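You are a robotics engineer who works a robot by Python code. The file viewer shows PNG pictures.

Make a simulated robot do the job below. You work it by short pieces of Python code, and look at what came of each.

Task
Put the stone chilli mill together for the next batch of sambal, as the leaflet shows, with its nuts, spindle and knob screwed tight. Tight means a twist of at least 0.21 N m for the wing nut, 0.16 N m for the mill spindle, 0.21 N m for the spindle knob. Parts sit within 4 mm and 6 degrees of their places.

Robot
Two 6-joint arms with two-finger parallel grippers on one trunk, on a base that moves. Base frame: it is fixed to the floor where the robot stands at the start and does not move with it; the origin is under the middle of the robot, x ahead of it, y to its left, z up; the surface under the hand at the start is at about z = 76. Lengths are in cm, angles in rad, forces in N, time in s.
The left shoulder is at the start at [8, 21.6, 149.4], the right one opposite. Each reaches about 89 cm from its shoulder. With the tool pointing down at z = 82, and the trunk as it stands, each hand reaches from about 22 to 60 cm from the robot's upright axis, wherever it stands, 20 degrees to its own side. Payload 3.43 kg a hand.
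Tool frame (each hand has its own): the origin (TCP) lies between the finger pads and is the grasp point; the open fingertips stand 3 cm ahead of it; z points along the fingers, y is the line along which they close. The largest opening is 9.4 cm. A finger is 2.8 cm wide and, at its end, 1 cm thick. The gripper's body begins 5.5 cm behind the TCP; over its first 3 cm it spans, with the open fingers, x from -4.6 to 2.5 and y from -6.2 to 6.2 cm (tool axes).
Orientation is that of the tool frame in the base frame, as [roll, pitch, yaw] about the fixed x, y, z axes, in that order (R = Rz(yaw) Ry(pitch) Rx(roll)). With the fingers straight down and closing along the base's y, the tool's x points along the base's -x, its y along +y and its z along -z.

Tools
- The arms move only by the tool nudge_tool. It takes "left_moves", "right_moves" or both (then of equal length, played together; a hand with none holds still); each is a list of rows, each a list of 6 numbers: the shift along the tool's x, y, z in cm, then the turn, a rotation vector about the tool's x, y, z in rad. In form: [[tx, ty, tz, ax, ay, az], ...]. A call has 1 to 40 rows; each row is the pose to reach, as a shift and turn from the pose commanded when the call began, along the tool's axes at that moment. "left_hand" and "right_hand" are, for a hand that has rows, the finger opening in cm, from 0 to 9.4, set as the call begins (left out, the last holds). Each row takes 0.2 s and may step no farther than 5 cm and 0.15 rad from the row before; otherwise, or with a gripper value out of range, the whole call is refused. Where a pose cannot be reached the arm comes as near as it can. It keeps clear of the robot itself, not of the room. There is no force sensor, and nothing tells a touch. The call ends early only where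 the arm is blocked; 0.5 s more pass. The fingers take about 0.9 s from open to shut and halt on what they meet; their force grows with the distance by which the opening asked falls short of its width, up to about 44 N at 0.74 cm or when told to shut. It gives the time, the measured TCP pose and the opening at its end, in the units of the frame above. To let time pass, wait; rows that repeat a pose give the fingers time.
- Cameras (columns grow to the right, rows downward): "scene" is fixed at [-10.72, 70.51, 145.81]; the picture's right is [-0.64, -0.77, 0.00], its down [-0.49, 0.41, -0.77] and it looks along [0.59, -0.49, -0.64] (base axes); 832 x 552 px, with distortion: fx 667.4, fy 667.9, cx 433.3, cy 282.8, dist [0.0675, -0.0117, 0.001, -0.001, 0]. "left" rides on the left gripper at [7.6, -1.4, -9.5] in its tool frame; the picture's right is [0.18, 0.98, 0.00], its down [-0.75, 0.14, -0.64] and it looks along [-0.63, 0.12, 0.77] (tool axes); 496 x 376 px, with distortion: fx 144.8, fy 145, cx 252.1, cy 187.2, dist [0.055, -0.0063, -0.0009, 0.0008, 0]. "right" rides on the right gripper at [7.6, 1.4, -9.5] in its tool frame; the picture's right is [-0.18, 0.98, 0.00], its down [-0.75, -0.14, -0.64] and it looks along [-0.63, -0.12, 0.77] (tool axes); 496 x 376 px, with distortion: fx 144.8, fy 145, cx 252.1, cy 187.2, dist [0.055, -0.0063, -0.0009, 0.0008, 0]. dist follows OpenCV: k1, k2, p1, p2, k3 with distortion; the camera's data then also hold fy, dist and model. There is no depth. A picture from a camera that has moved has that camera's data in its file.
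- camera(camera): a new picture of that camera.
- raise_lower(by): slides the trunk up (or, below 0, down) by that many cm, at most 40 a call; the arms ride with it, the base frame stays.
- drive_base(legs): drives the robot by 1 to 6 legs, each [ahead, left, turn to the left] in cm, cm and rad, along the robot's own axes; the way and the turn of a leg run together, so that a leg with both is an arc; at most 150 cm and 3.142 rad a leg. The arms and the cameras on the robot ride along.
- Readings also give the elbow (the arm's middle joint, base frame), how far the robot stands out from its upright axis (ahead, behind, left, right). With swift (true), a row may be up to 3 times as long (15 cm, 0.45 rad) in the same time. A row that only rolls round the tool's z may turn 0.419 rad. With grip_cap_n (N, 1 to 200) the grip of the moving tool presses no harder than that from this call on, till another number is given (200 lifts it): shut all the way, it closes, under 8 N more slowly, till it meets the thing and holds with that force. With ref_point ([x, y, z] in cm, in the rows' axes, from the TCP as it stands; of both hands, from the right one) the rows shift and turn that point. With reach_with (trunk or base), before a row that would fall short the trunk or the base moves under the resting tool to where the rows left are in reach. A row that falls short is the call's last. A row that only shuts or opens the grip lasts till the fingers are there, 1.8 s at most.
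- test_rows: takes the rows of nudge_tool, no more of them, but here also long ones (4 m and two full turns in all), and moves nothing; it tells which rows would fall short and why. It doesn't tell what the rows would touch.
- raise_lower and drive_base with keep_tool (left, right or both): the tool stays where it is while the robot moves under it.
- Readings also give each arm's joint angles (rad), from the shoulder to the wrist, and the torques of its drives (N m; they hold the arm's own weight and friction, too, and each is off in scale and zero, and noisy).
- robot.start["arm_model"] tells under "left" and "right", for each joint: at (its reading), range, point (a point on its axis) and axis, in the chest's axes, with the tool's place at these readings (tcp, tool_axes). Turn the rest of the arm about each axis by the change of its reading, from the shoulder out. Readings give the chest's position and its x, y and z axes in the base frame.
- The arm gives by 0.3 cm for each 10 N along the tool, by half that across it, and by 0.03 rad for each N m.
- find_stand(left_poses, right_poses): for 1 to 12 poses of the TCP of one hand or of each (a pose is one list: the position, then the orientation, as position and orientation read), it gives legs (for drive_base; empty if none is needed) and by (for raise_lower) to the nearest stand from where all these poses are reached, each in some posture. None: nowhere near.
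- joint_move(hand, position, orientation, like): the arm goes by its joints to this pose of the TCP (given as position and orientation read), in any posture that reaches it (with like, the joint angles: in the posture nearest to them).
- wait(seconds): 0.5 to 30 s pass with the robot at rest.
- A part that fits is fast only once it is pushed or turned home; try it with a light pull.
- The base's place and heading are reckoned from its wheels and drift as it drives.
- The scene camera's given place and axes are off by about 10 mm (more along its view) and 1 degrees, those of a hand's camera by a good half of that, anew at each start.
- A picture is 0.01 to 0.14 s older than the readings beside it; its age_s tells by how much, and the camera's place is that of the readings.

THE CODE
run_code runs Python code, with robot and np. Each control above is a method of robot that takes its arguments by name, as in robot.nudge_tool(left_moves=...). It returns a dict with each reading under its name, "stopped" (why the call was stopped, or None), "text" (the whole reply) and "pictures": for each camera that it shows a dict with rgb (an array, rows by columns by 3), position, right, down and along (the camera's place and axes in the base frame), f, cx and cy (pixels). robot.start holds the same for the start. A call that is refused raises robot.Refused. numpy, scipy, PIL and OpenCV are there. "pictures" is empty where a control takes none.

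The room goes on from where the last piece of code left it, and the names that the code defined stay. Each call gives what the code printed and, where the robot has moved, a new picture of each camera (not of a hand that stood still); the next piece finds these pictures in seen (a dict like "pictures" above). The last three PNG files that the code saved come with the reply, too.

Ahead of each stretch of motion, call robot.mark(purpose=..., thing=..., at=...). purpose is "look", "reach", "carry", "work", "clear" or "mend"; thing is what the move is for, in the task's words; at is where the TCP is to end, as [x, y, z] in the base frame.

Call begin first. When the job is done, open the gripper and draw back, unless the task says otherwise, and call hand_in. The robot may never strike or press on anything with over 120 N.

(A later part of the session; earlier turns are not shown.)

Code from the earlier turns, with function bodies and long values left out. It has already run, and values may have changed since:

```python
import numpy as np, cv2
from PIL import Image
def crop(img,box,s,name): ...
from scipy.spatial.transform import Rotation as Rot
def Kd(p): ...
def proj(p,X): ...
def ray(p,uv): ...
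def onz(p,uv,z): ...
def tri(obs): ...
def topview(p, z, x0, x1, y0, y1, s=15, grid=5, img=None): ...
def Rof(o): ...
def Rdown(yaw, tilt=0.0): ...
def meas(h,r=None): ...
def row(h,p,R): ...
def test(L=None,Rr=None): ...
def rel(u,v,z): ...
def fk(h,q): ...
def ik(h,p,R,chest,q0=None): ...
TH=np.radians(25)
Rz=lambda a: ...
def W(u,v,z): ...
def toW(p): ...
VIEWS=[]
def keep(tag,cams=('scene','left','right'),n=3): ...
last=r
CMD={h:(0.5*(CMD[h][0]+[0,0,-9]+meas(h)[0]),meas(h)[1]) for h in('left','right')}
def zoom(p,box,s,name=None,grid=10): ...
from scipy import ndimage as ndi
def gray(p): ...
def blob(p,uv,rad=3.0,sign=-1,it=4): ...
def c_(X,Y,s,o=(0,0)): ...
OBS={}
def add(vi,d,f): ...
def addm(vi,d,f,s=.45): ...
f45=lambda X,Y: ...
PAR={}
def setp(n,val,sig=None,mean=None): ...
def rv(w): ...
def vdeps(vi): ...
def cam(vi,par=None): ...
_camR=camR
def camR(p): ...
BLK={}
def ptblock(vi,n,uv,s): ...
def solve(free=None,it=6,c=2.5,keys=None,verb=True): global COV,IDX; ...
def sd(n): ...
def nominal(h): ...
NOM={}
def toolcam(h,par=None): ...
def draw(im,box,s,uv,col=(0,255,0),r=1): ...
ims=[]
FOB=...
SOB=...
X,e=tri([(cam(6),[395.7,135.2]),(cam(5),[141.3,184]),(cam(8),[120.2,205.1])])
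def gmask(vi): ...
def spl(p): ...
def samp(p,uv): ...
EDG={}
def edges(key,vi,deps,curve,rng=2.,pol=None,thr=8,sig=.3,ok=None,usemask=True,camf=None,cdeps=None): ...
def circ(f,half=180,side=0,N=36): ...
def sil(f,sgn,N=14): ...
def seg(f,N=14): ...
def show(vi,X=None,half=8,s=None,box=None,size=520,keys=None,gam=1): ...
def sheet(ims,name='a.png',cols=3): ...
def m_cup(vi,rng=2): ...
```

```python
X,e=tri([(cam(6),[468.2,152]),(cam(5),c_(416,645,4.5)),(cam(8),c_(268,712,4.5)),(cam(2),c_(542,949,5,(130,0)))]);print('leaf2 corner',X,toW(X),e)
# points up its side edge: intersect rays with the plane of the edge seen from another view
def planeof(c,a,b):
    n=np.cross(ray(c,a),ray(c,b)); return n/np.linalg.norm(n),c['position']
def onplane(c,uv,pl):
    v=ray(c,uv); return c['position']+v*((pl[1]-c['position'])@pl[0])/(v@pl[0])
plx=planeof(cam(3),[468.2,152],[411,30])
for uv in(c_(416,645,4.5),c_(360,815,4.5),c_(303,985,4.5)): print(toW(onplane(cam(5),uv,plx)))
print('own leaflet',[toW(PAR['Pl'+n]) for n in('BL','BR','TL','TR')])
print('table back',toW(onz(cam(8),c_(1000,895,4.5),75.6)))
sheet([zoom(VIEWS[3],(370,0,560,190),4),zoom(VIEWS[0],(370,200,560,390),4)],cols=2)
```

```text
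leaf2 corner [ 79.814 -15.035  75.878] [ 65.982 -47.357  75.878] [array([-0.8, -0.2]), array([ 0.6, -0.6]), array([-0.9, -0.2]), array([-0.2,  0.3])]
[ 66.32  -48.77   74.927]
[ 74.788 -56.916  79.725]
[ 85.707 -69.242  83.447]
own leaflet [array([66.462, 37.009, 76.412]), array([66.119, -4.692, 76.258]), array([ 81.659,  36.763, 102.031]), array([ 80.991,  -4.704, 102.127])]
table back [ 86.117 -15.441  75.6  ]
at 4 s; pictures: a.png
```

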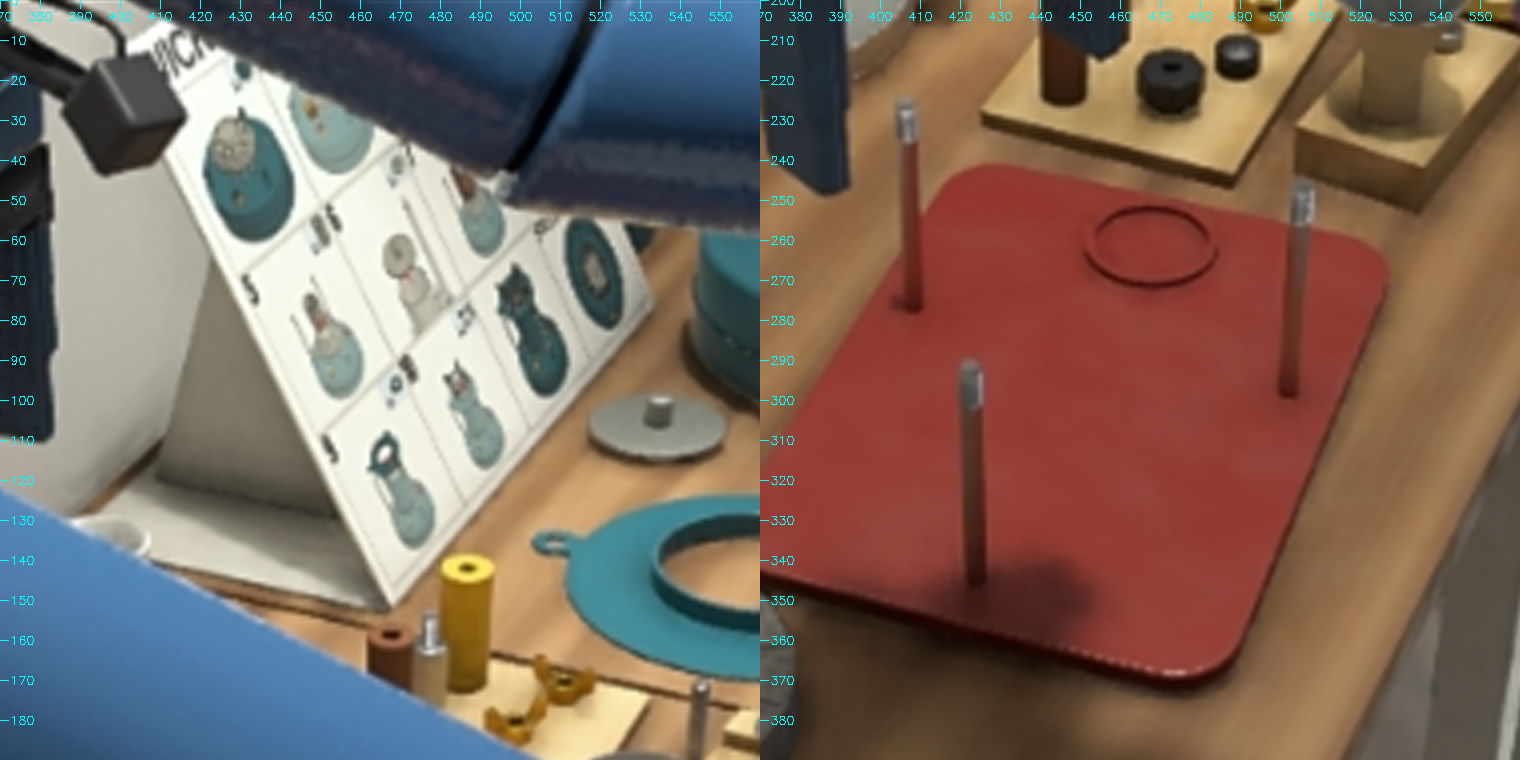

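```python
from scipy.spatial.transform import Slerp
def plan(paths,v=4.,w=.12,blend=1.0,n=None,ease=1.5):
    hs=list(paths); K=len(paths[hs[0]])
    wp={h:[CMD[h]]+[(np.array(p,float),R) for p,R in paths[h]] for h in hs}
    vs=np.ones(K)*v
    cost=np.array([max(max(np.linalg.norm(wp[h][i+1][0]-wp[h][i][0])/vs[i],Rot.from_matrix(wp[h][i][1].T@wp[h][i+1][1]).magnitude()/w) for h in hs) for i in range(K)])+1e-6
    s=np.r_[0,np.cumsum(cost)]; T=s[-1]
    N=n or max(1,int(np.ceil(T+ (ease if T>1 else 0))))
    e=min(ease,N/2) if N>2 else 0; tt=np.arange(1,N+1.)
    if e>0:
        vm=T/(N-e); ss=np.where(tt<e,vm*tt**2/(2*e),np.where(tt>N-e,T-vm*(N-tt)**2/(2*e),vm*(tt-e/2)))
    else: ss=T*tt/N
    out={}
    for h in hs:
        Pp=np.array([x[0] for x in wp[h]]); sl=Slerp(s,Rot.from_matrix([x[1] for x in wp[h]])); o=[]
        for x in ss:
            b=min(blend,x,T-x); xs=np.clip(x+np.linspace(-1,1,9)*max(b,0),0,T)
            o.append((np.array([np.interp(xs,s,Pp[:,k]).mean() for k in range(3)]),sl(xs).mean().as_matrix()))
        o[-1]=wp[h][-1]; out[h]=o
    return out
LOG=[]
def play(rows,lh=None,rh=None,cap=None,sync=True,quiet=False,**kw):
    global last
    N=len(next(iter(rows.values())))
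    for a in range(0,N,40):
        k=dict(kw)
        for h in rows: k[h+'_moves']=[row(h,*x) for x in rows[h][a:a+40]]
        if lh is not None: k['left_hand']=float(lh)
        if rh is not None: k['right_hand']=float(rh)
        if cap is not None: k['grip_cap_n']=float(cap)
        r=robot.nudge_tool(**k); last=r
        for h in rows: CMD[h]=rows[h][min(a+40,N)-1]
        if r['stopped']: print('STOPPED',r['stopped'],'\n',r['text']); break
    for h in rows:
        p,R=meas(h); dp=p-CMD[h][0]; dr=Rot.from_matrix(R@CMD[h][1].T).as_rotvec()
        LOG.append((h,CMD[h],r,dp,dr))
        if not quiet: print(h,'t=%.1f'%r['clock'],'at',p,'W',toW(p).round(2),'err',dp.round(2),dr.round(3),'w',r[h+'_gripper_width'],'q',r[h+'_joint angles'],'tq',r[h+'_joint torques'],'chest',r['chest position'])
        if r['stopped']: CMD[h]=(p,R)
        elif sync: resync(h,sync if sync is not True else .4)
    return r
def resync(h,g=.4):
    p,R=meas(h); dp=p-CMD[h][0]; dr=Rot.from_matrix(R@CMD[h][1].T).as_rotvec()
    CMD[h]=(CMD[h][0]+g*dp,rv(g*dr)@CMD[h][1])
def go(Rr=None,L=None,lh=None,rh=None,cap=None,sync=True,check=True,quiet=False,**kw):
    paths={}
    if L: paths['left']=L
    if Rr: paths['right']=Rr
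    rows=plan(paths,**kw)
    if check:
        t=robot.test_rows(**{h+'_moves':[row(h,*x) for x in rows[h][:40]] for h in rows})['text']
        if 'every row is in reach' not in t or 'short' in t: print('NOT MOVED:',t); return None
    return play(rows,lh,rh,cap,sync,quiet)
def mark(purpose,thing,at): robot.mark(purpose=purpose,thing=thing,at=[float(x) for x in at])
def trunk(by):
    global last
    z0=last['chest position'][2]; r=robot.raise_lower(by=by); last=r
    print('trunk',r['stopped'],r['chest position'],r['trunk travel left (down, up)'])
    for h in CMD:
        CMD[h]=(CMD[h][0]+[0,0,by],CMD[h][1]); print(h,meas(h)[0]-CMD[h][0]); resync(h)
    return r
CMD={h:meas(h) for h in('left','right')}
mark('reach','cup',W(72.5,-39,97))
r=go(Rr=[(W(66,-20,97.5),Rdown(TH,.18)),(W(72.5,-39,97),Rdown(TH,.35))],L=[(W(42,46,91),Rdown(TH+.6)),(W(27,53,90),Rdown(TH+1.2))],rh=7.4)
if r: v=keep('cup_far')
```

```text
left t=6.3 at [ 2.   59.25 89.83] W [26.85 52.85 89.83] err [-0.07 -0.2  -0.17] [ 0.003 -0.002  0.002] w 9.41 q [1.299, -0.157, 0.0, 2.042, 0.003, -1.883, -0.096] tq [-0.25, 5.36, -0.01, 7.01, -0.07, 0.09, 0.08] chest [8.7, 7.31, 140.38]
right t=6.3 at [82.05 -5.04 96.92] W [ 72.23 -39.24  96.92] err [-0.14 -0.33 -0.08] [0.001 0.005 0.003] w 7.39 q [0.417, 0.461, 0.0, 1.433, 0.143, -1.578, -0.398] tq [-1.4, 12.39, 0.24, 8.85, 0.14, 0.3, 0.05] chest [8.7, 7.31, 140.38]
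views cup_far {'scene': 9, 'left': 10, 'right': 11}
at 6 s; pictures: scene, right, left
```

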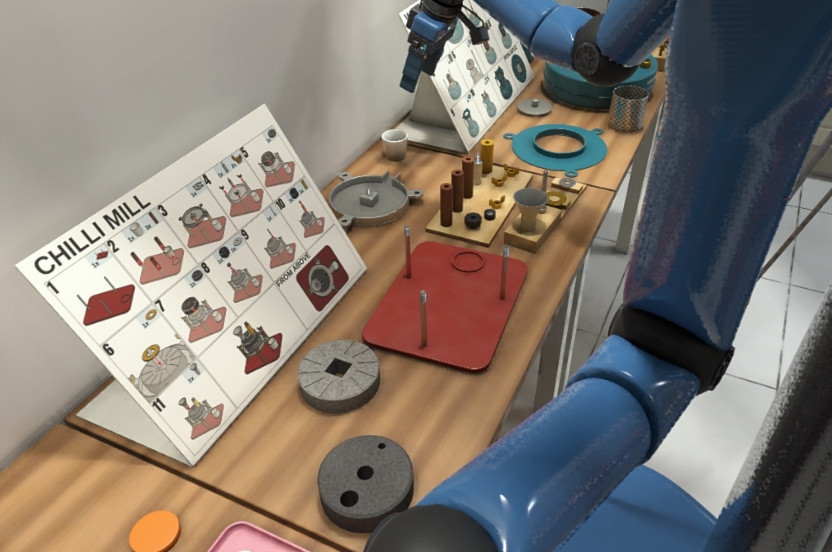

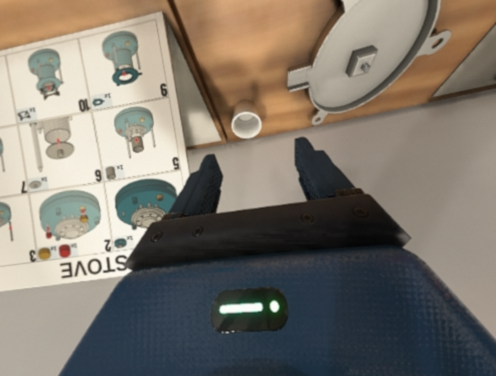

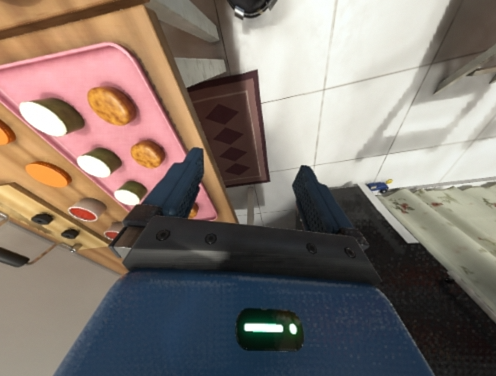

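```python
mark('reach','cup',W(72.5,-39,89))
trunk(-8)
v=keep('cup_near',('scene','right'))
def autopt(vi,names,rad=None,maxd=2.5,s=.2):
    for n in names:
        c=cam(vi); X=PAR['P'+n]; uv=proj(c,X); H,Wd=c['rgb'].shape[:2]
        if not(5<uv[0]<Wd-5 and 5<uv[1]<H-5) or gmask(vi)[int(uv[1]),int(uv[0])]: continue
        k=np.abs(proj(c,X+c['R'][:,0])-uv).max(); rr=rad or max(3.,k*{'sc':1.6,'sf':1.7,'sp':.9}.get(n,.85))
        u2=blob(VIEWS[vi],uv,rr)
        if np.linalg.norm(u2-uv)<maxd: OBS[vi,n]=(u2,s); ptblock(vi,n,u2,s)
        print(vi,n,(u2-uv).round(2),end='; ')
    print()
autopt(9,['eA','eB','eC','t1','t2','t3'])
for it in range(3):
    for vi in(5,8,9,11,13): m_cup(vi)
    solve(['cup','table'])
print(PAR['cup'],PAR['table'],toW(PAR['cup'][:3]))
sheet([show(v,PAR['cup'][:3]-[0,0,2],6) for v in(9,11,13)])
sheet([zoom(VIEWS[11],(270,0,470,140),4),zoom(VIEWS[13],(290,0,490,140),4)],'b.png')
```

```text
trunk None [8.64, 7.31, 132.32] [-65.6, 18.4]
left [ 0.107 -0.157  0.068]
right [-0.044  0.04  -0.018]
views cup_near {'scene': 12, 'right': 13}
9 eA [-0.23  0.01]; 9 eB [-0.12  0.05]; 9 eC [ 0.04 -0.02]; 9 t1 [0.1  0.04]; 9 t2 [0.04 0.01]; 9 t3 [ 0.04 -0.  ]; 
rms 0.57 N 219
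rms 0.56 N 238
rms 0.56 N 238
[89.107 -3.096 80.181  2.804  1.917] [75.254] [ 79.45  -40.465  80.181]
at 8 s; pictures: scene, right, left, a.png, b.png
```

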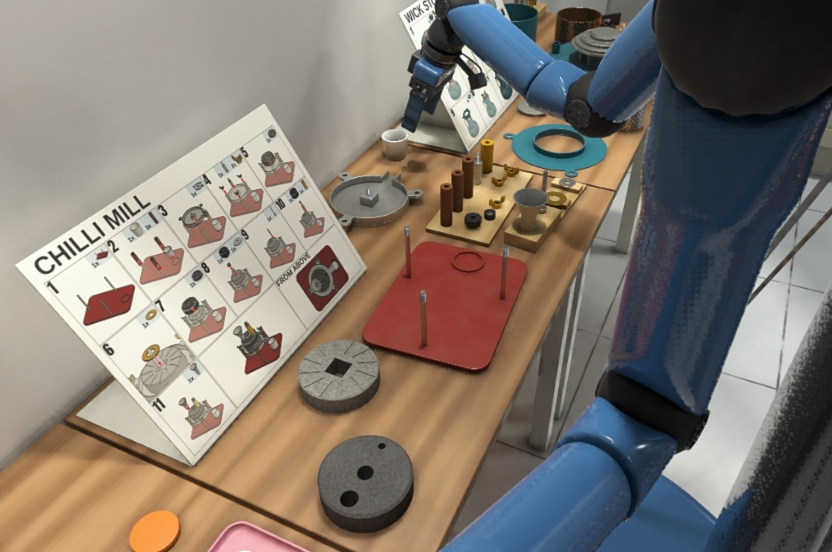

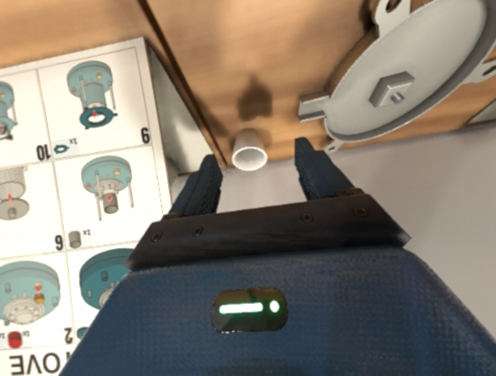

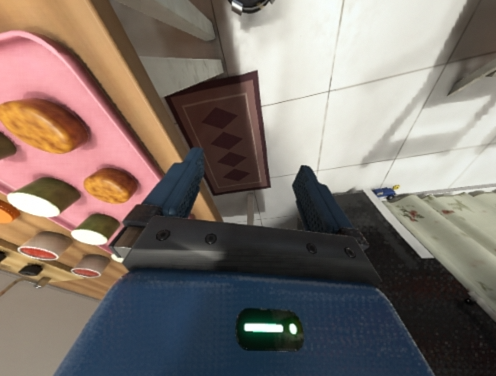

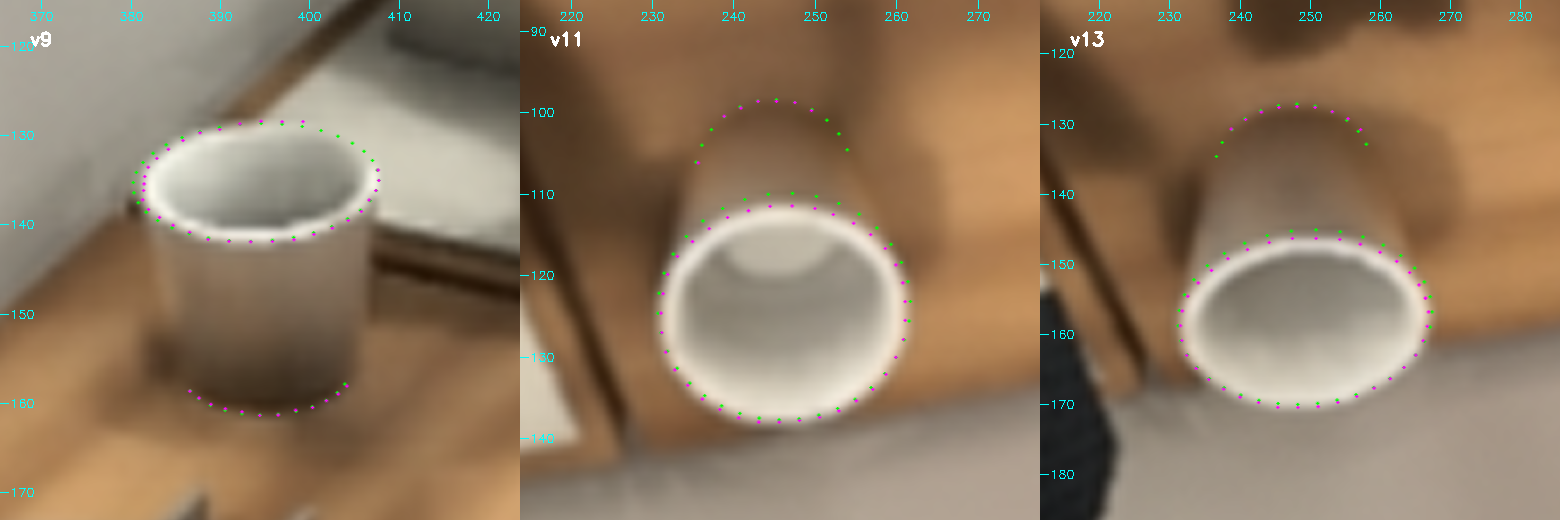

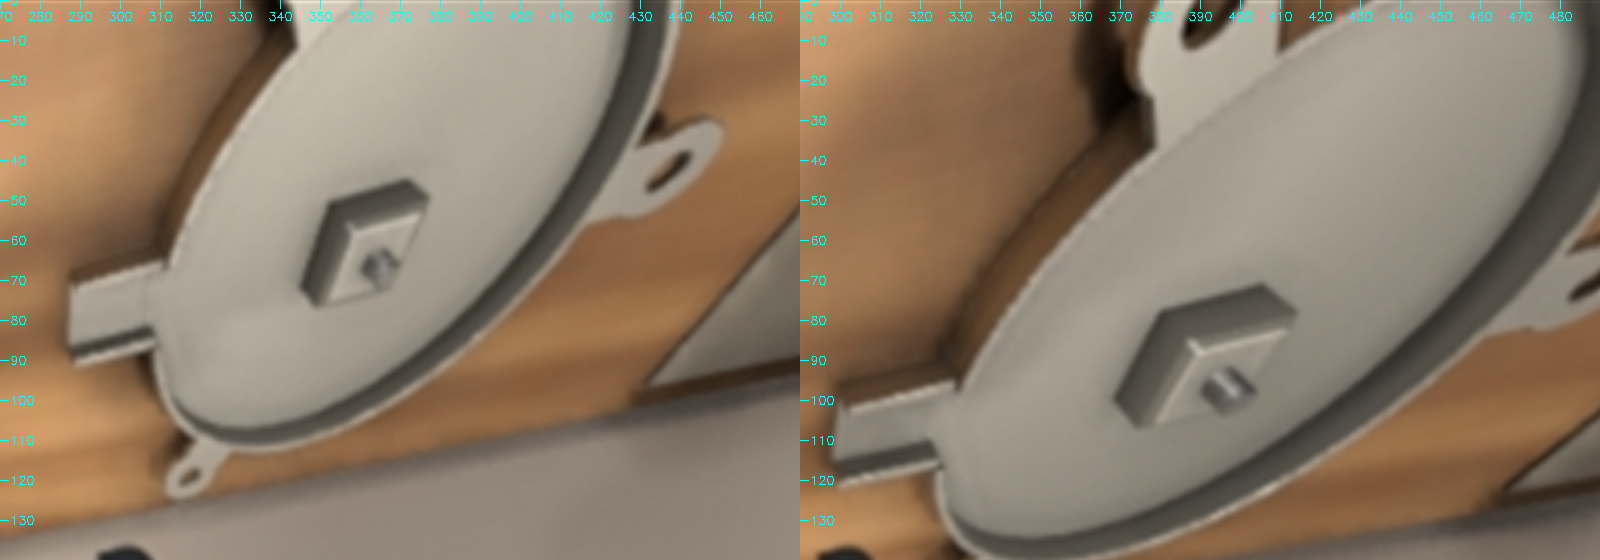

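```python
for n,uv in(('eB',(437.3,42.8)),('eC',(317.3,119.7))):
    u=blob(VIEWS[11],uv,7 if n=='eB' else 4); print(u-uv); OBS[11,n]=(u,.3); ptblock(11,n,u,.3)
pc=(PAR['PeA']+PAR['PeB']+PAR['PeC'])/3; print(pc,[np.linalg.norm(PAR['Pe'+k]-pc) for k in'ABC'])
solve()
pc=(PAR['PeA']+PAR['PeB']+PAR['PeC'])/3
setp('pan',[*pc,6.9])
def ridge(key,vi,deps,curve,rng=2.,sign=1,thr=3,sig=.3,ok=None,sm=.6):
    # thin bright (sign=1) or dark (-1) line
    p=VIEWS[vi]; c=cam(vi); X,inside=curve(PAR,c['position']); uv=proj(c,X); H,Wd=p['rgb'].shape[:2]
    BLK.pop(('e',key,vi),None); EDG.pop((key,vi),None)
    good=(uv[:,0]>4)&(uv[:,0]<Wd-5)&(uv[:,1]>4)&(uv[:,1]<H-5)
    if good.sum()<2: return
    t=np.gradient(uv,axis=0); L=np.linalg.norm(t,axis=1); t/=L[:,None]+1e-9; n=np.c_[t[:,1],-t[:,0]]
    s=np.arange(-rng-3,rng+3.01,.125); q=uv[:,None]+s[None,:,None]*n[:,None]
    prof=((samp(p,q)+samp(p,q+.8*t[:,None])+samp(p,q-.8*t[:,None]))/3).mean(2)
    g=-sign*(ndi.gaussian_filter1d(prof,sm*8*1.6,axis=1,mode='nearest')-ndi.gaussian_filter1d(prof,sm*8,axis=1,mode='nearest'))
    g2=np.where(np.abs(s)<=rng,g,-9); i=g2.argmax(1); a=np.arange(len(uv)); gm=g[a,i]
    off=s[i]+.125*.5*(g[a,i-1]-g[a,i+1])/np.minimum(g[a,i-1]-2*gm+g[a,i+1],-1e-9)
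    good&=(gm>thr)&(np.abs(s[i])<rng-.1); e=uv+np.clip(off,-9,9)[:,None]*n; m=gmask(vi)
    for k in(-2,0,2):
        z=e+k*n; good&=m[np.clip(z[:,1].round().astype(int),0,H-1),np.clip(z[:,0].round().astype(int),0,Wd-1)]==0
    if ok is not None: good&=ok(X,uv)
    if good.sum()<2: return
    neff=min(max((L[good].sum())/3,1),8); k=np.sqrt(good.sum()/neff); e=e[good]; n=n[good]; camf=lambda par:cam(vi,par)
    def fn(par):
        cc=camf(par); r=((proj(cc,curve(par,cc['position'])[0][good])-e)*n).sum(1)/sig
        return r/np.sqrt(1+(r/2.)**2)**.8/k
    BLK['e',key,vi]=(vdeps(vi)+list(deps),fn); EDG[key,vi]=(e,n,curve,good,camf)
for it in range(3):
    for vi in(9,11,13,4,5,8): ridge('pan_rim',vi,['pan'],circ(lambda P:P['pan'],N=60),2.5,thr=1.5)
    for vi in(9,11,13,5,8): m_cup(vi,1.5)
    for k in [k for k in BLK if k[:2]==('e','cup_top') and k[2]==6]: BLK.pop(k)
    solve(['pan']); solve(it=2)
for n in ['c_left','c_right','c_scene','odo','fing','pan','cup','table','Pt1','PcNL','Psc','Pq1','PlBL','PeA','PeB','PeC','v11','v13']: print(n,PAR[n],sd(n))
sheet([show(v,PAR['pan'][:3],10) for v in(9,11,13)]+[show(v,PAR['cup'][:3]-[0,0,2],6) for v in(9,11,13)])
```

```text
[ 0.338 -0.134]
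[ 0.336 -0.59 ]
[77.57  11.838 77.68 ] [np.float64(8.956026749456733), np.float64(9.028144993595577), np.float64(8.934918791616752)]
rms 0.44 N 500
rms 0.94 N 202
rms 0.69 N 679
rms 0.8 N 175
rms 0.55 N 653
rms 0.73 N 184
rms 0.53 N 663
c_left [-0.001  0.004  0.004 -0.025 -0.272 -0.028] [0.003 0.002 0.002 0.033 0.073 0.116]
c_right [-0.004  0.002  0.006 -0.323  0.587  0.439] [0.003 0.002 0.001 0.024 0.069 0.113]
c_scene [-0.002 -0.002  0.017  1.069  0.652  0.191] [0.002 0.002 0.002 0.184 0.225 0.191]
odo [-0.097 -0.096  0.003] [0.092 0.123 0.002]
fing [1.31  2.986 0.013] [0.025 0.077 0.028]
pan [77.664 11.792 76.565  6.515] [0.109 0.076 0.13  0.025]
cup [89.178 -3.107 80.356  2.756  2.106] [0.125 0.071 0.136 0.016 0.051]
table [75.631] [0.147]
Pt1 [62.635  5.858 84.41 ] [0.1   0.083 0.141]
PcNL [64.037  9.456 76.598] [0.157 0.137 0.235]
Psc [28.57  47.671 79.063] [0.089 0.084 0.163]
Pq1 [46.363 40.057 78.76 ] [0.091 0.077 0.149]
PlBL [44.675 61.674 76.414] [0.106 0.106 0.157]
PeA [72.76   4.378 77.712] [0.118 0.084 0.142]
PeB [73.905 19.952 77.794] [0.1   0.073 0.128]
PeC [86.692 11.098 77.827] [0.117 0.082 0.136]
v11 [-0.001  0.     0.    -0.034  0.012 -0.053] [0.001 0.001 0.001 0.054 0.054 0.056]
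v13 [ 0.    -0.     0.     0.009 -0.01   0.013] [0.001 0.001 0.001 0.055 0.054 0.053]
at 8 s; pictures: a.png
```

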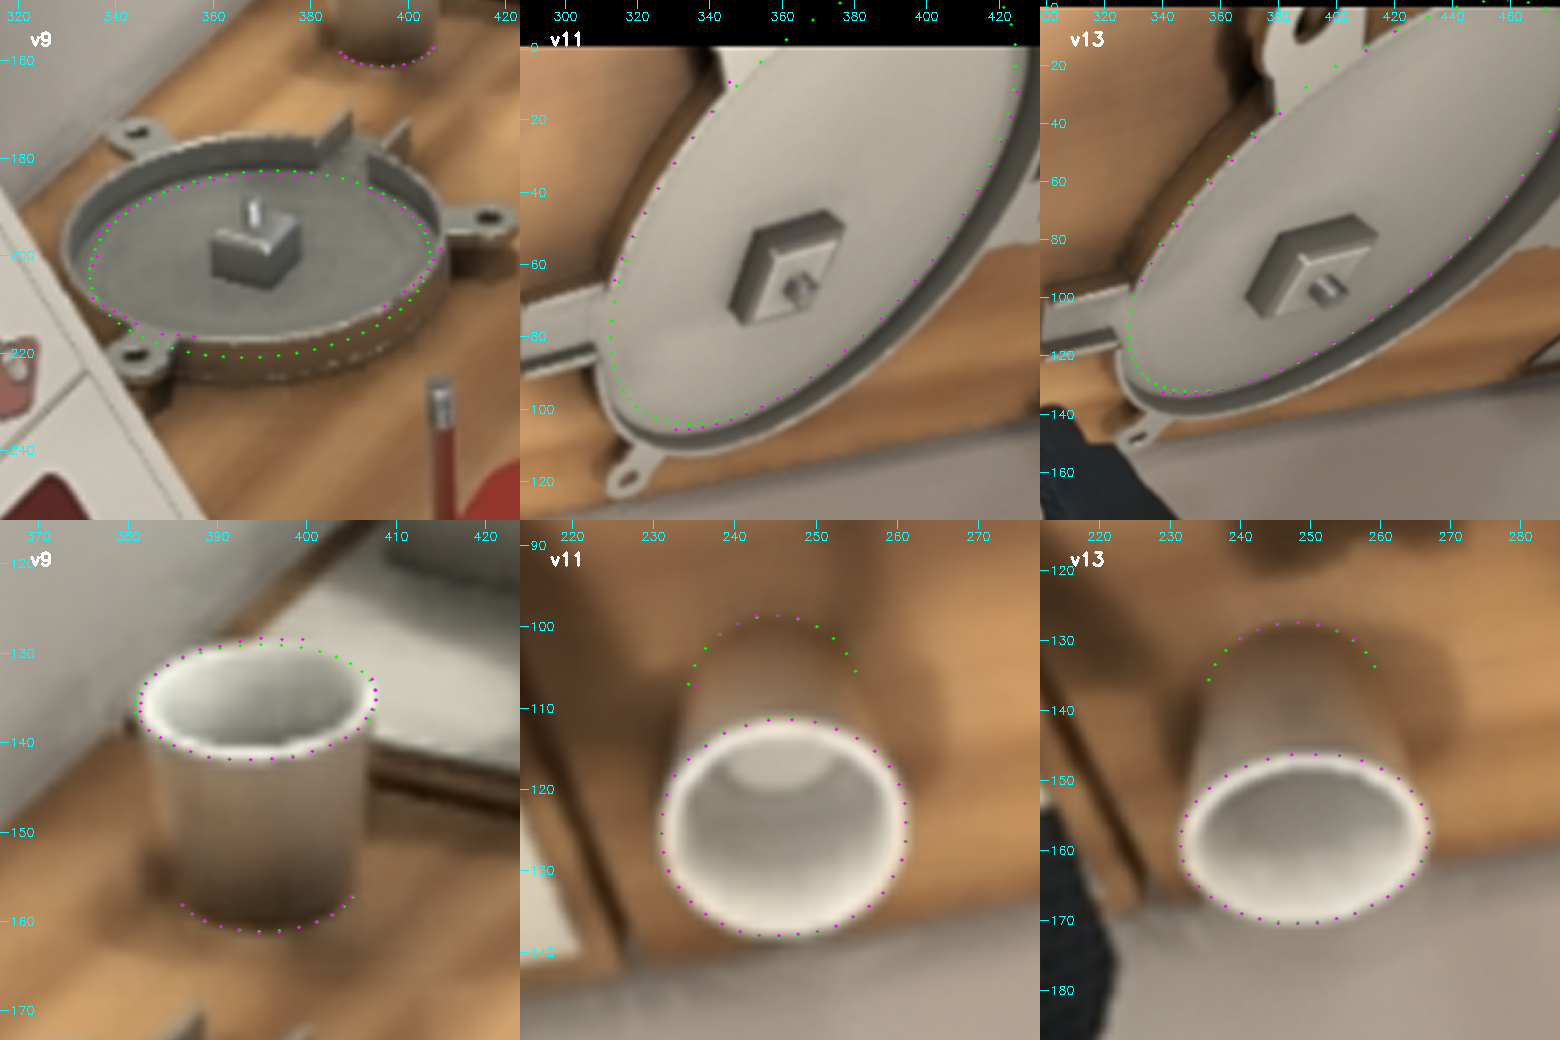

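```python
setp('pan',[77.75,11.8,78.1,7.15])
for it in range(3):
    for vi in(9,11,13,4,5,8): ridge('pan_rim',vi,['pan'],circ(lambda P:P['pan'],N=60),1.5,thr=1.5)
    solve(['pan'],verb=False); solve(it=2)
for n in ['c_right','c_scene','pan','cup','table','PeA','PeB','PeC']: print(n,PAR[n],sd(n))
sheet([show(v,PAR['pan'][:3],10) for v in(9,11,13)])
g=PAR['cup'][:3]+[0,0,-.4]; Rc=Rdown(TH,.35)
mark('reach','cup',g)
r=go([(g-3.5*Rc[:,2],Rc),(g,Rc)],v=[3,2])
if r: v=keep('cup_at',('scene','right'))
```

```text
rms 0.4 N 661
rms 0.4 N 710
rms 0.4 N 710
c_right [-0.004  0.002  0.006 -0.313  0.594  0.441] [0.002 0.002 0.001 0.024 0.066 0.113]
c_scene [-0.003 -0.001  0.016  1.004  0.613  0.115] [0.002 0.002 0.002 0.176 0.204 0.188]
pan [77.799 11.791 77.768  7.223] [0.098 0.067 0.125 0.017]
cup [89.158 -3.123 80.356  2.752  2.087] [0.123 0.069 0.132 0.015 0.05 ]
table [75.608] [0.143]
PeA [72.733  4.358 77.713] [0.115 0.079 0.141]
PeB [73.889 19.94  77.778] [0.094 0.069 0.127]
PeC [86.684 11.085 77.792] [0.114 0.078 0.134]
right t=9.7 at [88.83 -3.22 79.88] W [ 79.15 -40.46  79.88] err [-0.33 -0.1  -0.08] [-0.003 -0.001 -0.005] w 7.39 q [0.387, 0.723, 0.0, 0.696, 0.141, -1.098, -0.426] tq [-0.86, 14.93, 0.11, 8.49, 0.13, 0.1, 0.02] chest [8.65, 7.31, 132.31]
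views cup_at {'scene': 14, 'right': 15}
at 10 s; pictures: scene, right, a.png
```

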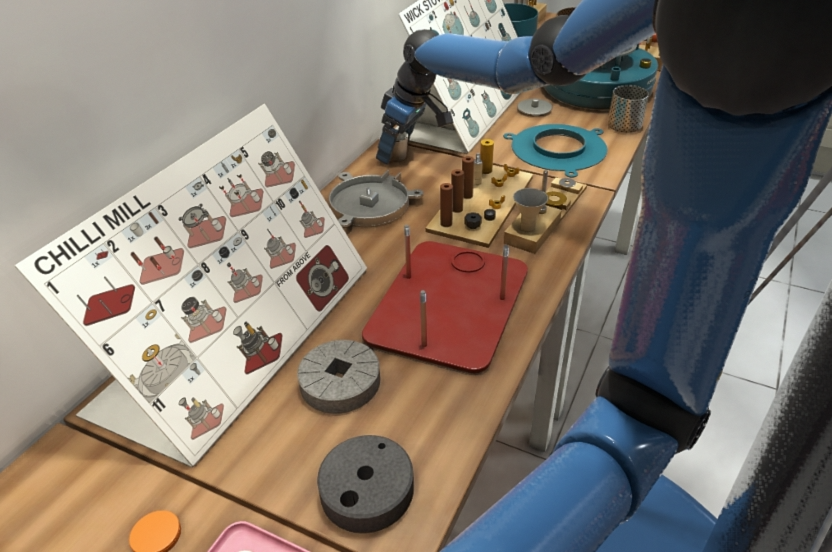

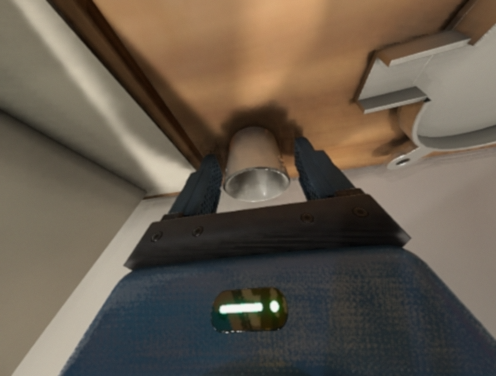

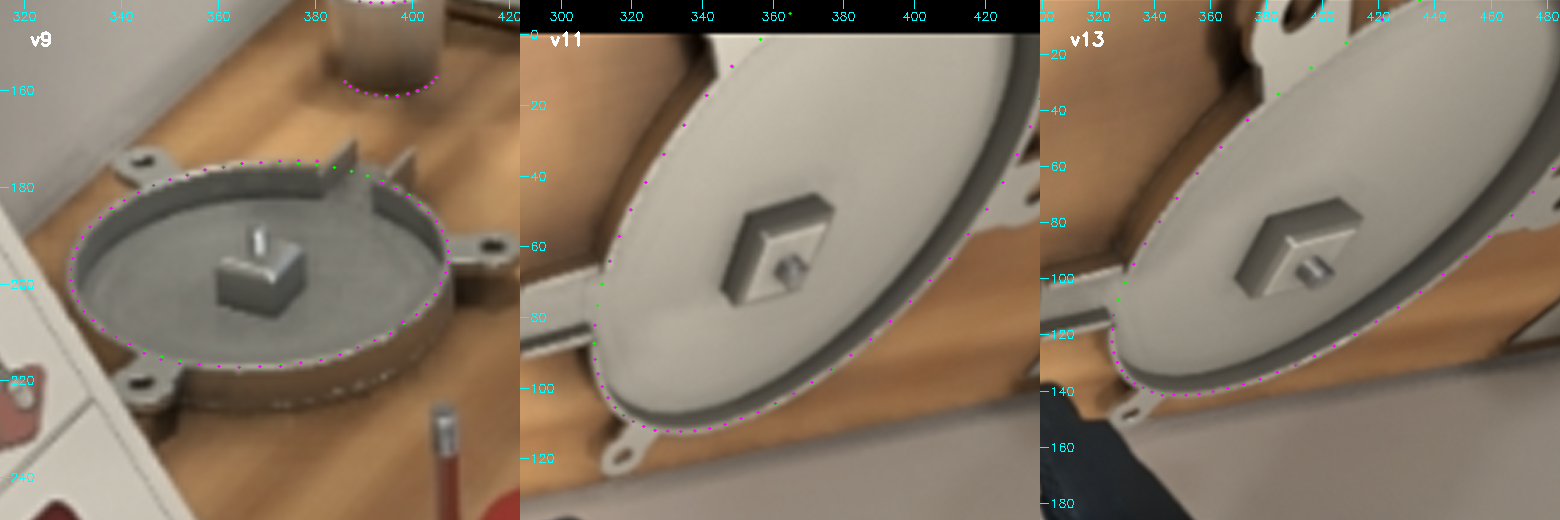

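```python
autopt(15,['eC'],rad=7,s=.4)
for n,ob in dict(sL=[(9,(422.5,291.5)),(4,(69.5,77)),(1,(239.3,135))],sB=[(9,(406.5,225.7)),(4,(7,124.5)),(5,(228.3,81.3)),(8,(218,87.5))],sF=[(9,(505.7,245.8)),(1,(141,114))],
   bL=[(9,(423.7,345)),(4,(120.5,73.8)),(7,(73.5,75))],ring=[(9,(467.5,261)),(1,(166.3,145.3)),(2,(318.7,78.7)),(5,(184,33.5))]).items():
    X,e=tri([(cam(v),uv) for v,uv in ob]); print(n,X,toW(X),e); globals()['X'+n]=X
sheet([show(v,Xring,4.5) for v in(9,1,2,5,8)])
```

```text
15 eC [-0.89  0.41]; 
sL [41.663 28.146 86.801] [49.654  7.902 86.801] [array([-0.2,  0.4]), array([-0.7,  0.2]), array([-0. , -0.2])]
sB [55.112 20.289 86.682] [58.523 -4.903 86.682] [array([-0.2,  0.7]), array([-0.6,  0.5]), array([-0.1, -0.3]), array([-0.3, -0.2])]
sF [41.382 12.929 87.12 ] [42.969 -5.771 87.12 ] [array([-0.7,  0.2]), array([-0.8, -0.5])]
bL [41.719 28.134 76.753] [49.7    7.867 76.753] [array([ 0.1, -0.4]), array([-0.1, -0.2]), array([0.8, 0.4])]
ring [51.667 10.459 76.849] [ 51.246 -12.357  76.849] [array([0.7, 0.7]), array([-0.1,  0.1]), array([ 0.7, -0.3]), array([-0.4,  0.9])]
at 10 s; pictures: a.png
```

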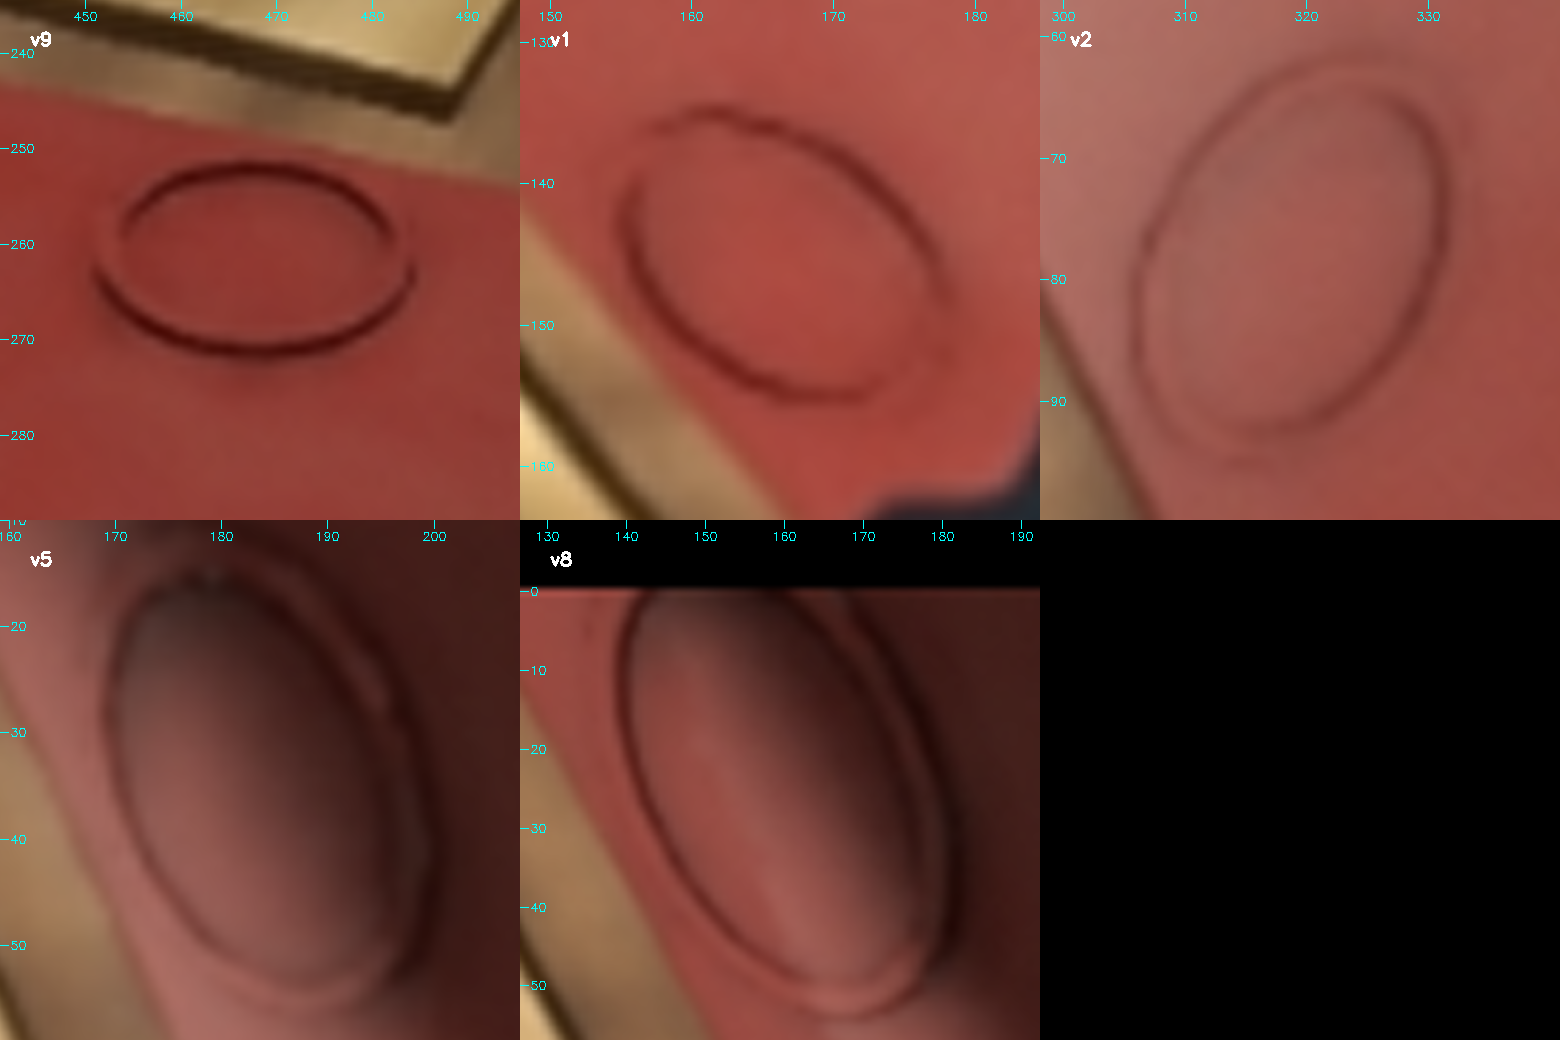

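```python
setp('ring',[51.67,10.46,76.85,2.65,2.3])
def m_ring(vi,rng=1.5):
    ridge('ring_o',vi,['ring'],circ(lambda P:P['ring'][:4],65,0,16),rng,-1,thr=.8)
    ridge('ring_i',vi,['ring'],circ(lambda P:P['ring'][[0,1,2,4]],65,180,16),rng,-1,thr=.8)
for k,X in(('L',XsL),('B',XsB),('F',XsF)): setp('s'+k,X[:2])
setp('stud',[.4,86.9],[.1,1])
def m_stud(vi,k,rng=1.5,z0=77.5,z1=86.3,ok=None):
    for sg in(1,-1): edges('stud%s%d'%(k,sg),vi,['s'+k,'stud'],sil(lambda P:(*P['s'+k],P['stud'][0],z0,z1),sg,20),rng,thr=5,ok=ok)
for i in'123': setp('T'+i,PAR['Pt'+i][:2])
setp('tube',[1.0,84.4,76.6,.48],[.2,1,1,.1])
def m_tube(vi,i,rng=1.5,parts='sth'):
    n='T'+i
    if 's' in parts:
        for sg in(1,-1): edges('tube%s_s%d'%(i,sg),vi,[n,'tube'],sil(lambda P:(*P[n],P['tube'][0],77.2,83.8),sg,14),rng,pol=(1,1,1),thr=12)
    if 'b' in parts: edges('tube%s_b'%i,vi,[n,'tube'],circ(lambda P:(*P[n],P['tube'][2],P['tube'][0]),65,0,10),rng,pol=(1,1,1),thr=12)
    if 'h' in parts: edges('tube%s_h'%i,vi,[n,'tube'],circ(lambda P:(*P[n],P['tube'][1],P['tube'][3]),N=16),min(rng,1.2),pol=(1,1,1),thr=8)
for it in range(3):
    for vi in(9,1,2,5,8): m_ring(vi)
    for vi,ks in((9,'LBF'),(4,'LB'),(7,'L'),(1,'LF'),(2,'B')):
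        for k in ks: m_stud(vi,k,z1=86.3 if (vi,k)!=(7,'L') else 83)
    solve(['ring','sL','sB','sF','stud'])
solve()
for n in ['c_right','c_scene','ring','sL','sB','sF','stud']: print(n,PAR[n],sd(n))
mc=(PAR['sL']+PAR['sB']+PAR['sF'])/3; print(mc,[(np.linalg.norm(PAR['s'+k]-mc).round(2),np.degrees(np.arctan2(*(PAR['s'+k]-mc)[::-1])).round(1)) for k in'LBF'],np.linalg.norm(PAR['ring'][:2]-mc),np.degrees(np.arctan2(*(PAR['ring'][:2]-mc)[::-1])))
sheet([show(9,[*PAR['s'+k],82],6) for k in'LBF']+[show(4,[*PAR['sL'],82],7),show(2,[*PAR['sB'],82],7),show(1,[*PAR['sF'],82],7)])
sheet([show(v,Xring,4.5) for v in(9,1,2,5,8)],'b.png')
```

```text
rms 0.45 N 482
rms 0.46 N 503
rms 0.46 N 502
rms 0.41 N 1214
c_right [-0.003  0.001  0.006 -0.312  0.608  0.413] [0.002 0.001 0.001 0.023 0.061 0.112]
c_scene [-0.003 -0.     0.016  0.875  0.598  0.184] [0.001 0.001 0.001 0.15  0.181 0.176]
ring [51.8   10.469 77.052  2.807  2.329] [0.082 0.062 0.133 0.02  0.023]
sL [41.671 28.172] [0.081 0.065]
sB [55.117 20.297] [0.079 0.059]
sF [41.711 12.517] [0.113 0.123]
stud [ 0.381 86.9  ] [0.004 1.   ]
[46.166 20.329] [(np.float64(9.04), np.float64(119.8)), (np.float64(8.95), np.float64(-0.2)), (np.float64(8.99), np.float64(-119.7))] 11.35603300706487 -60.25579845353652
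at 10 s; pictures: a.png, b.png
```

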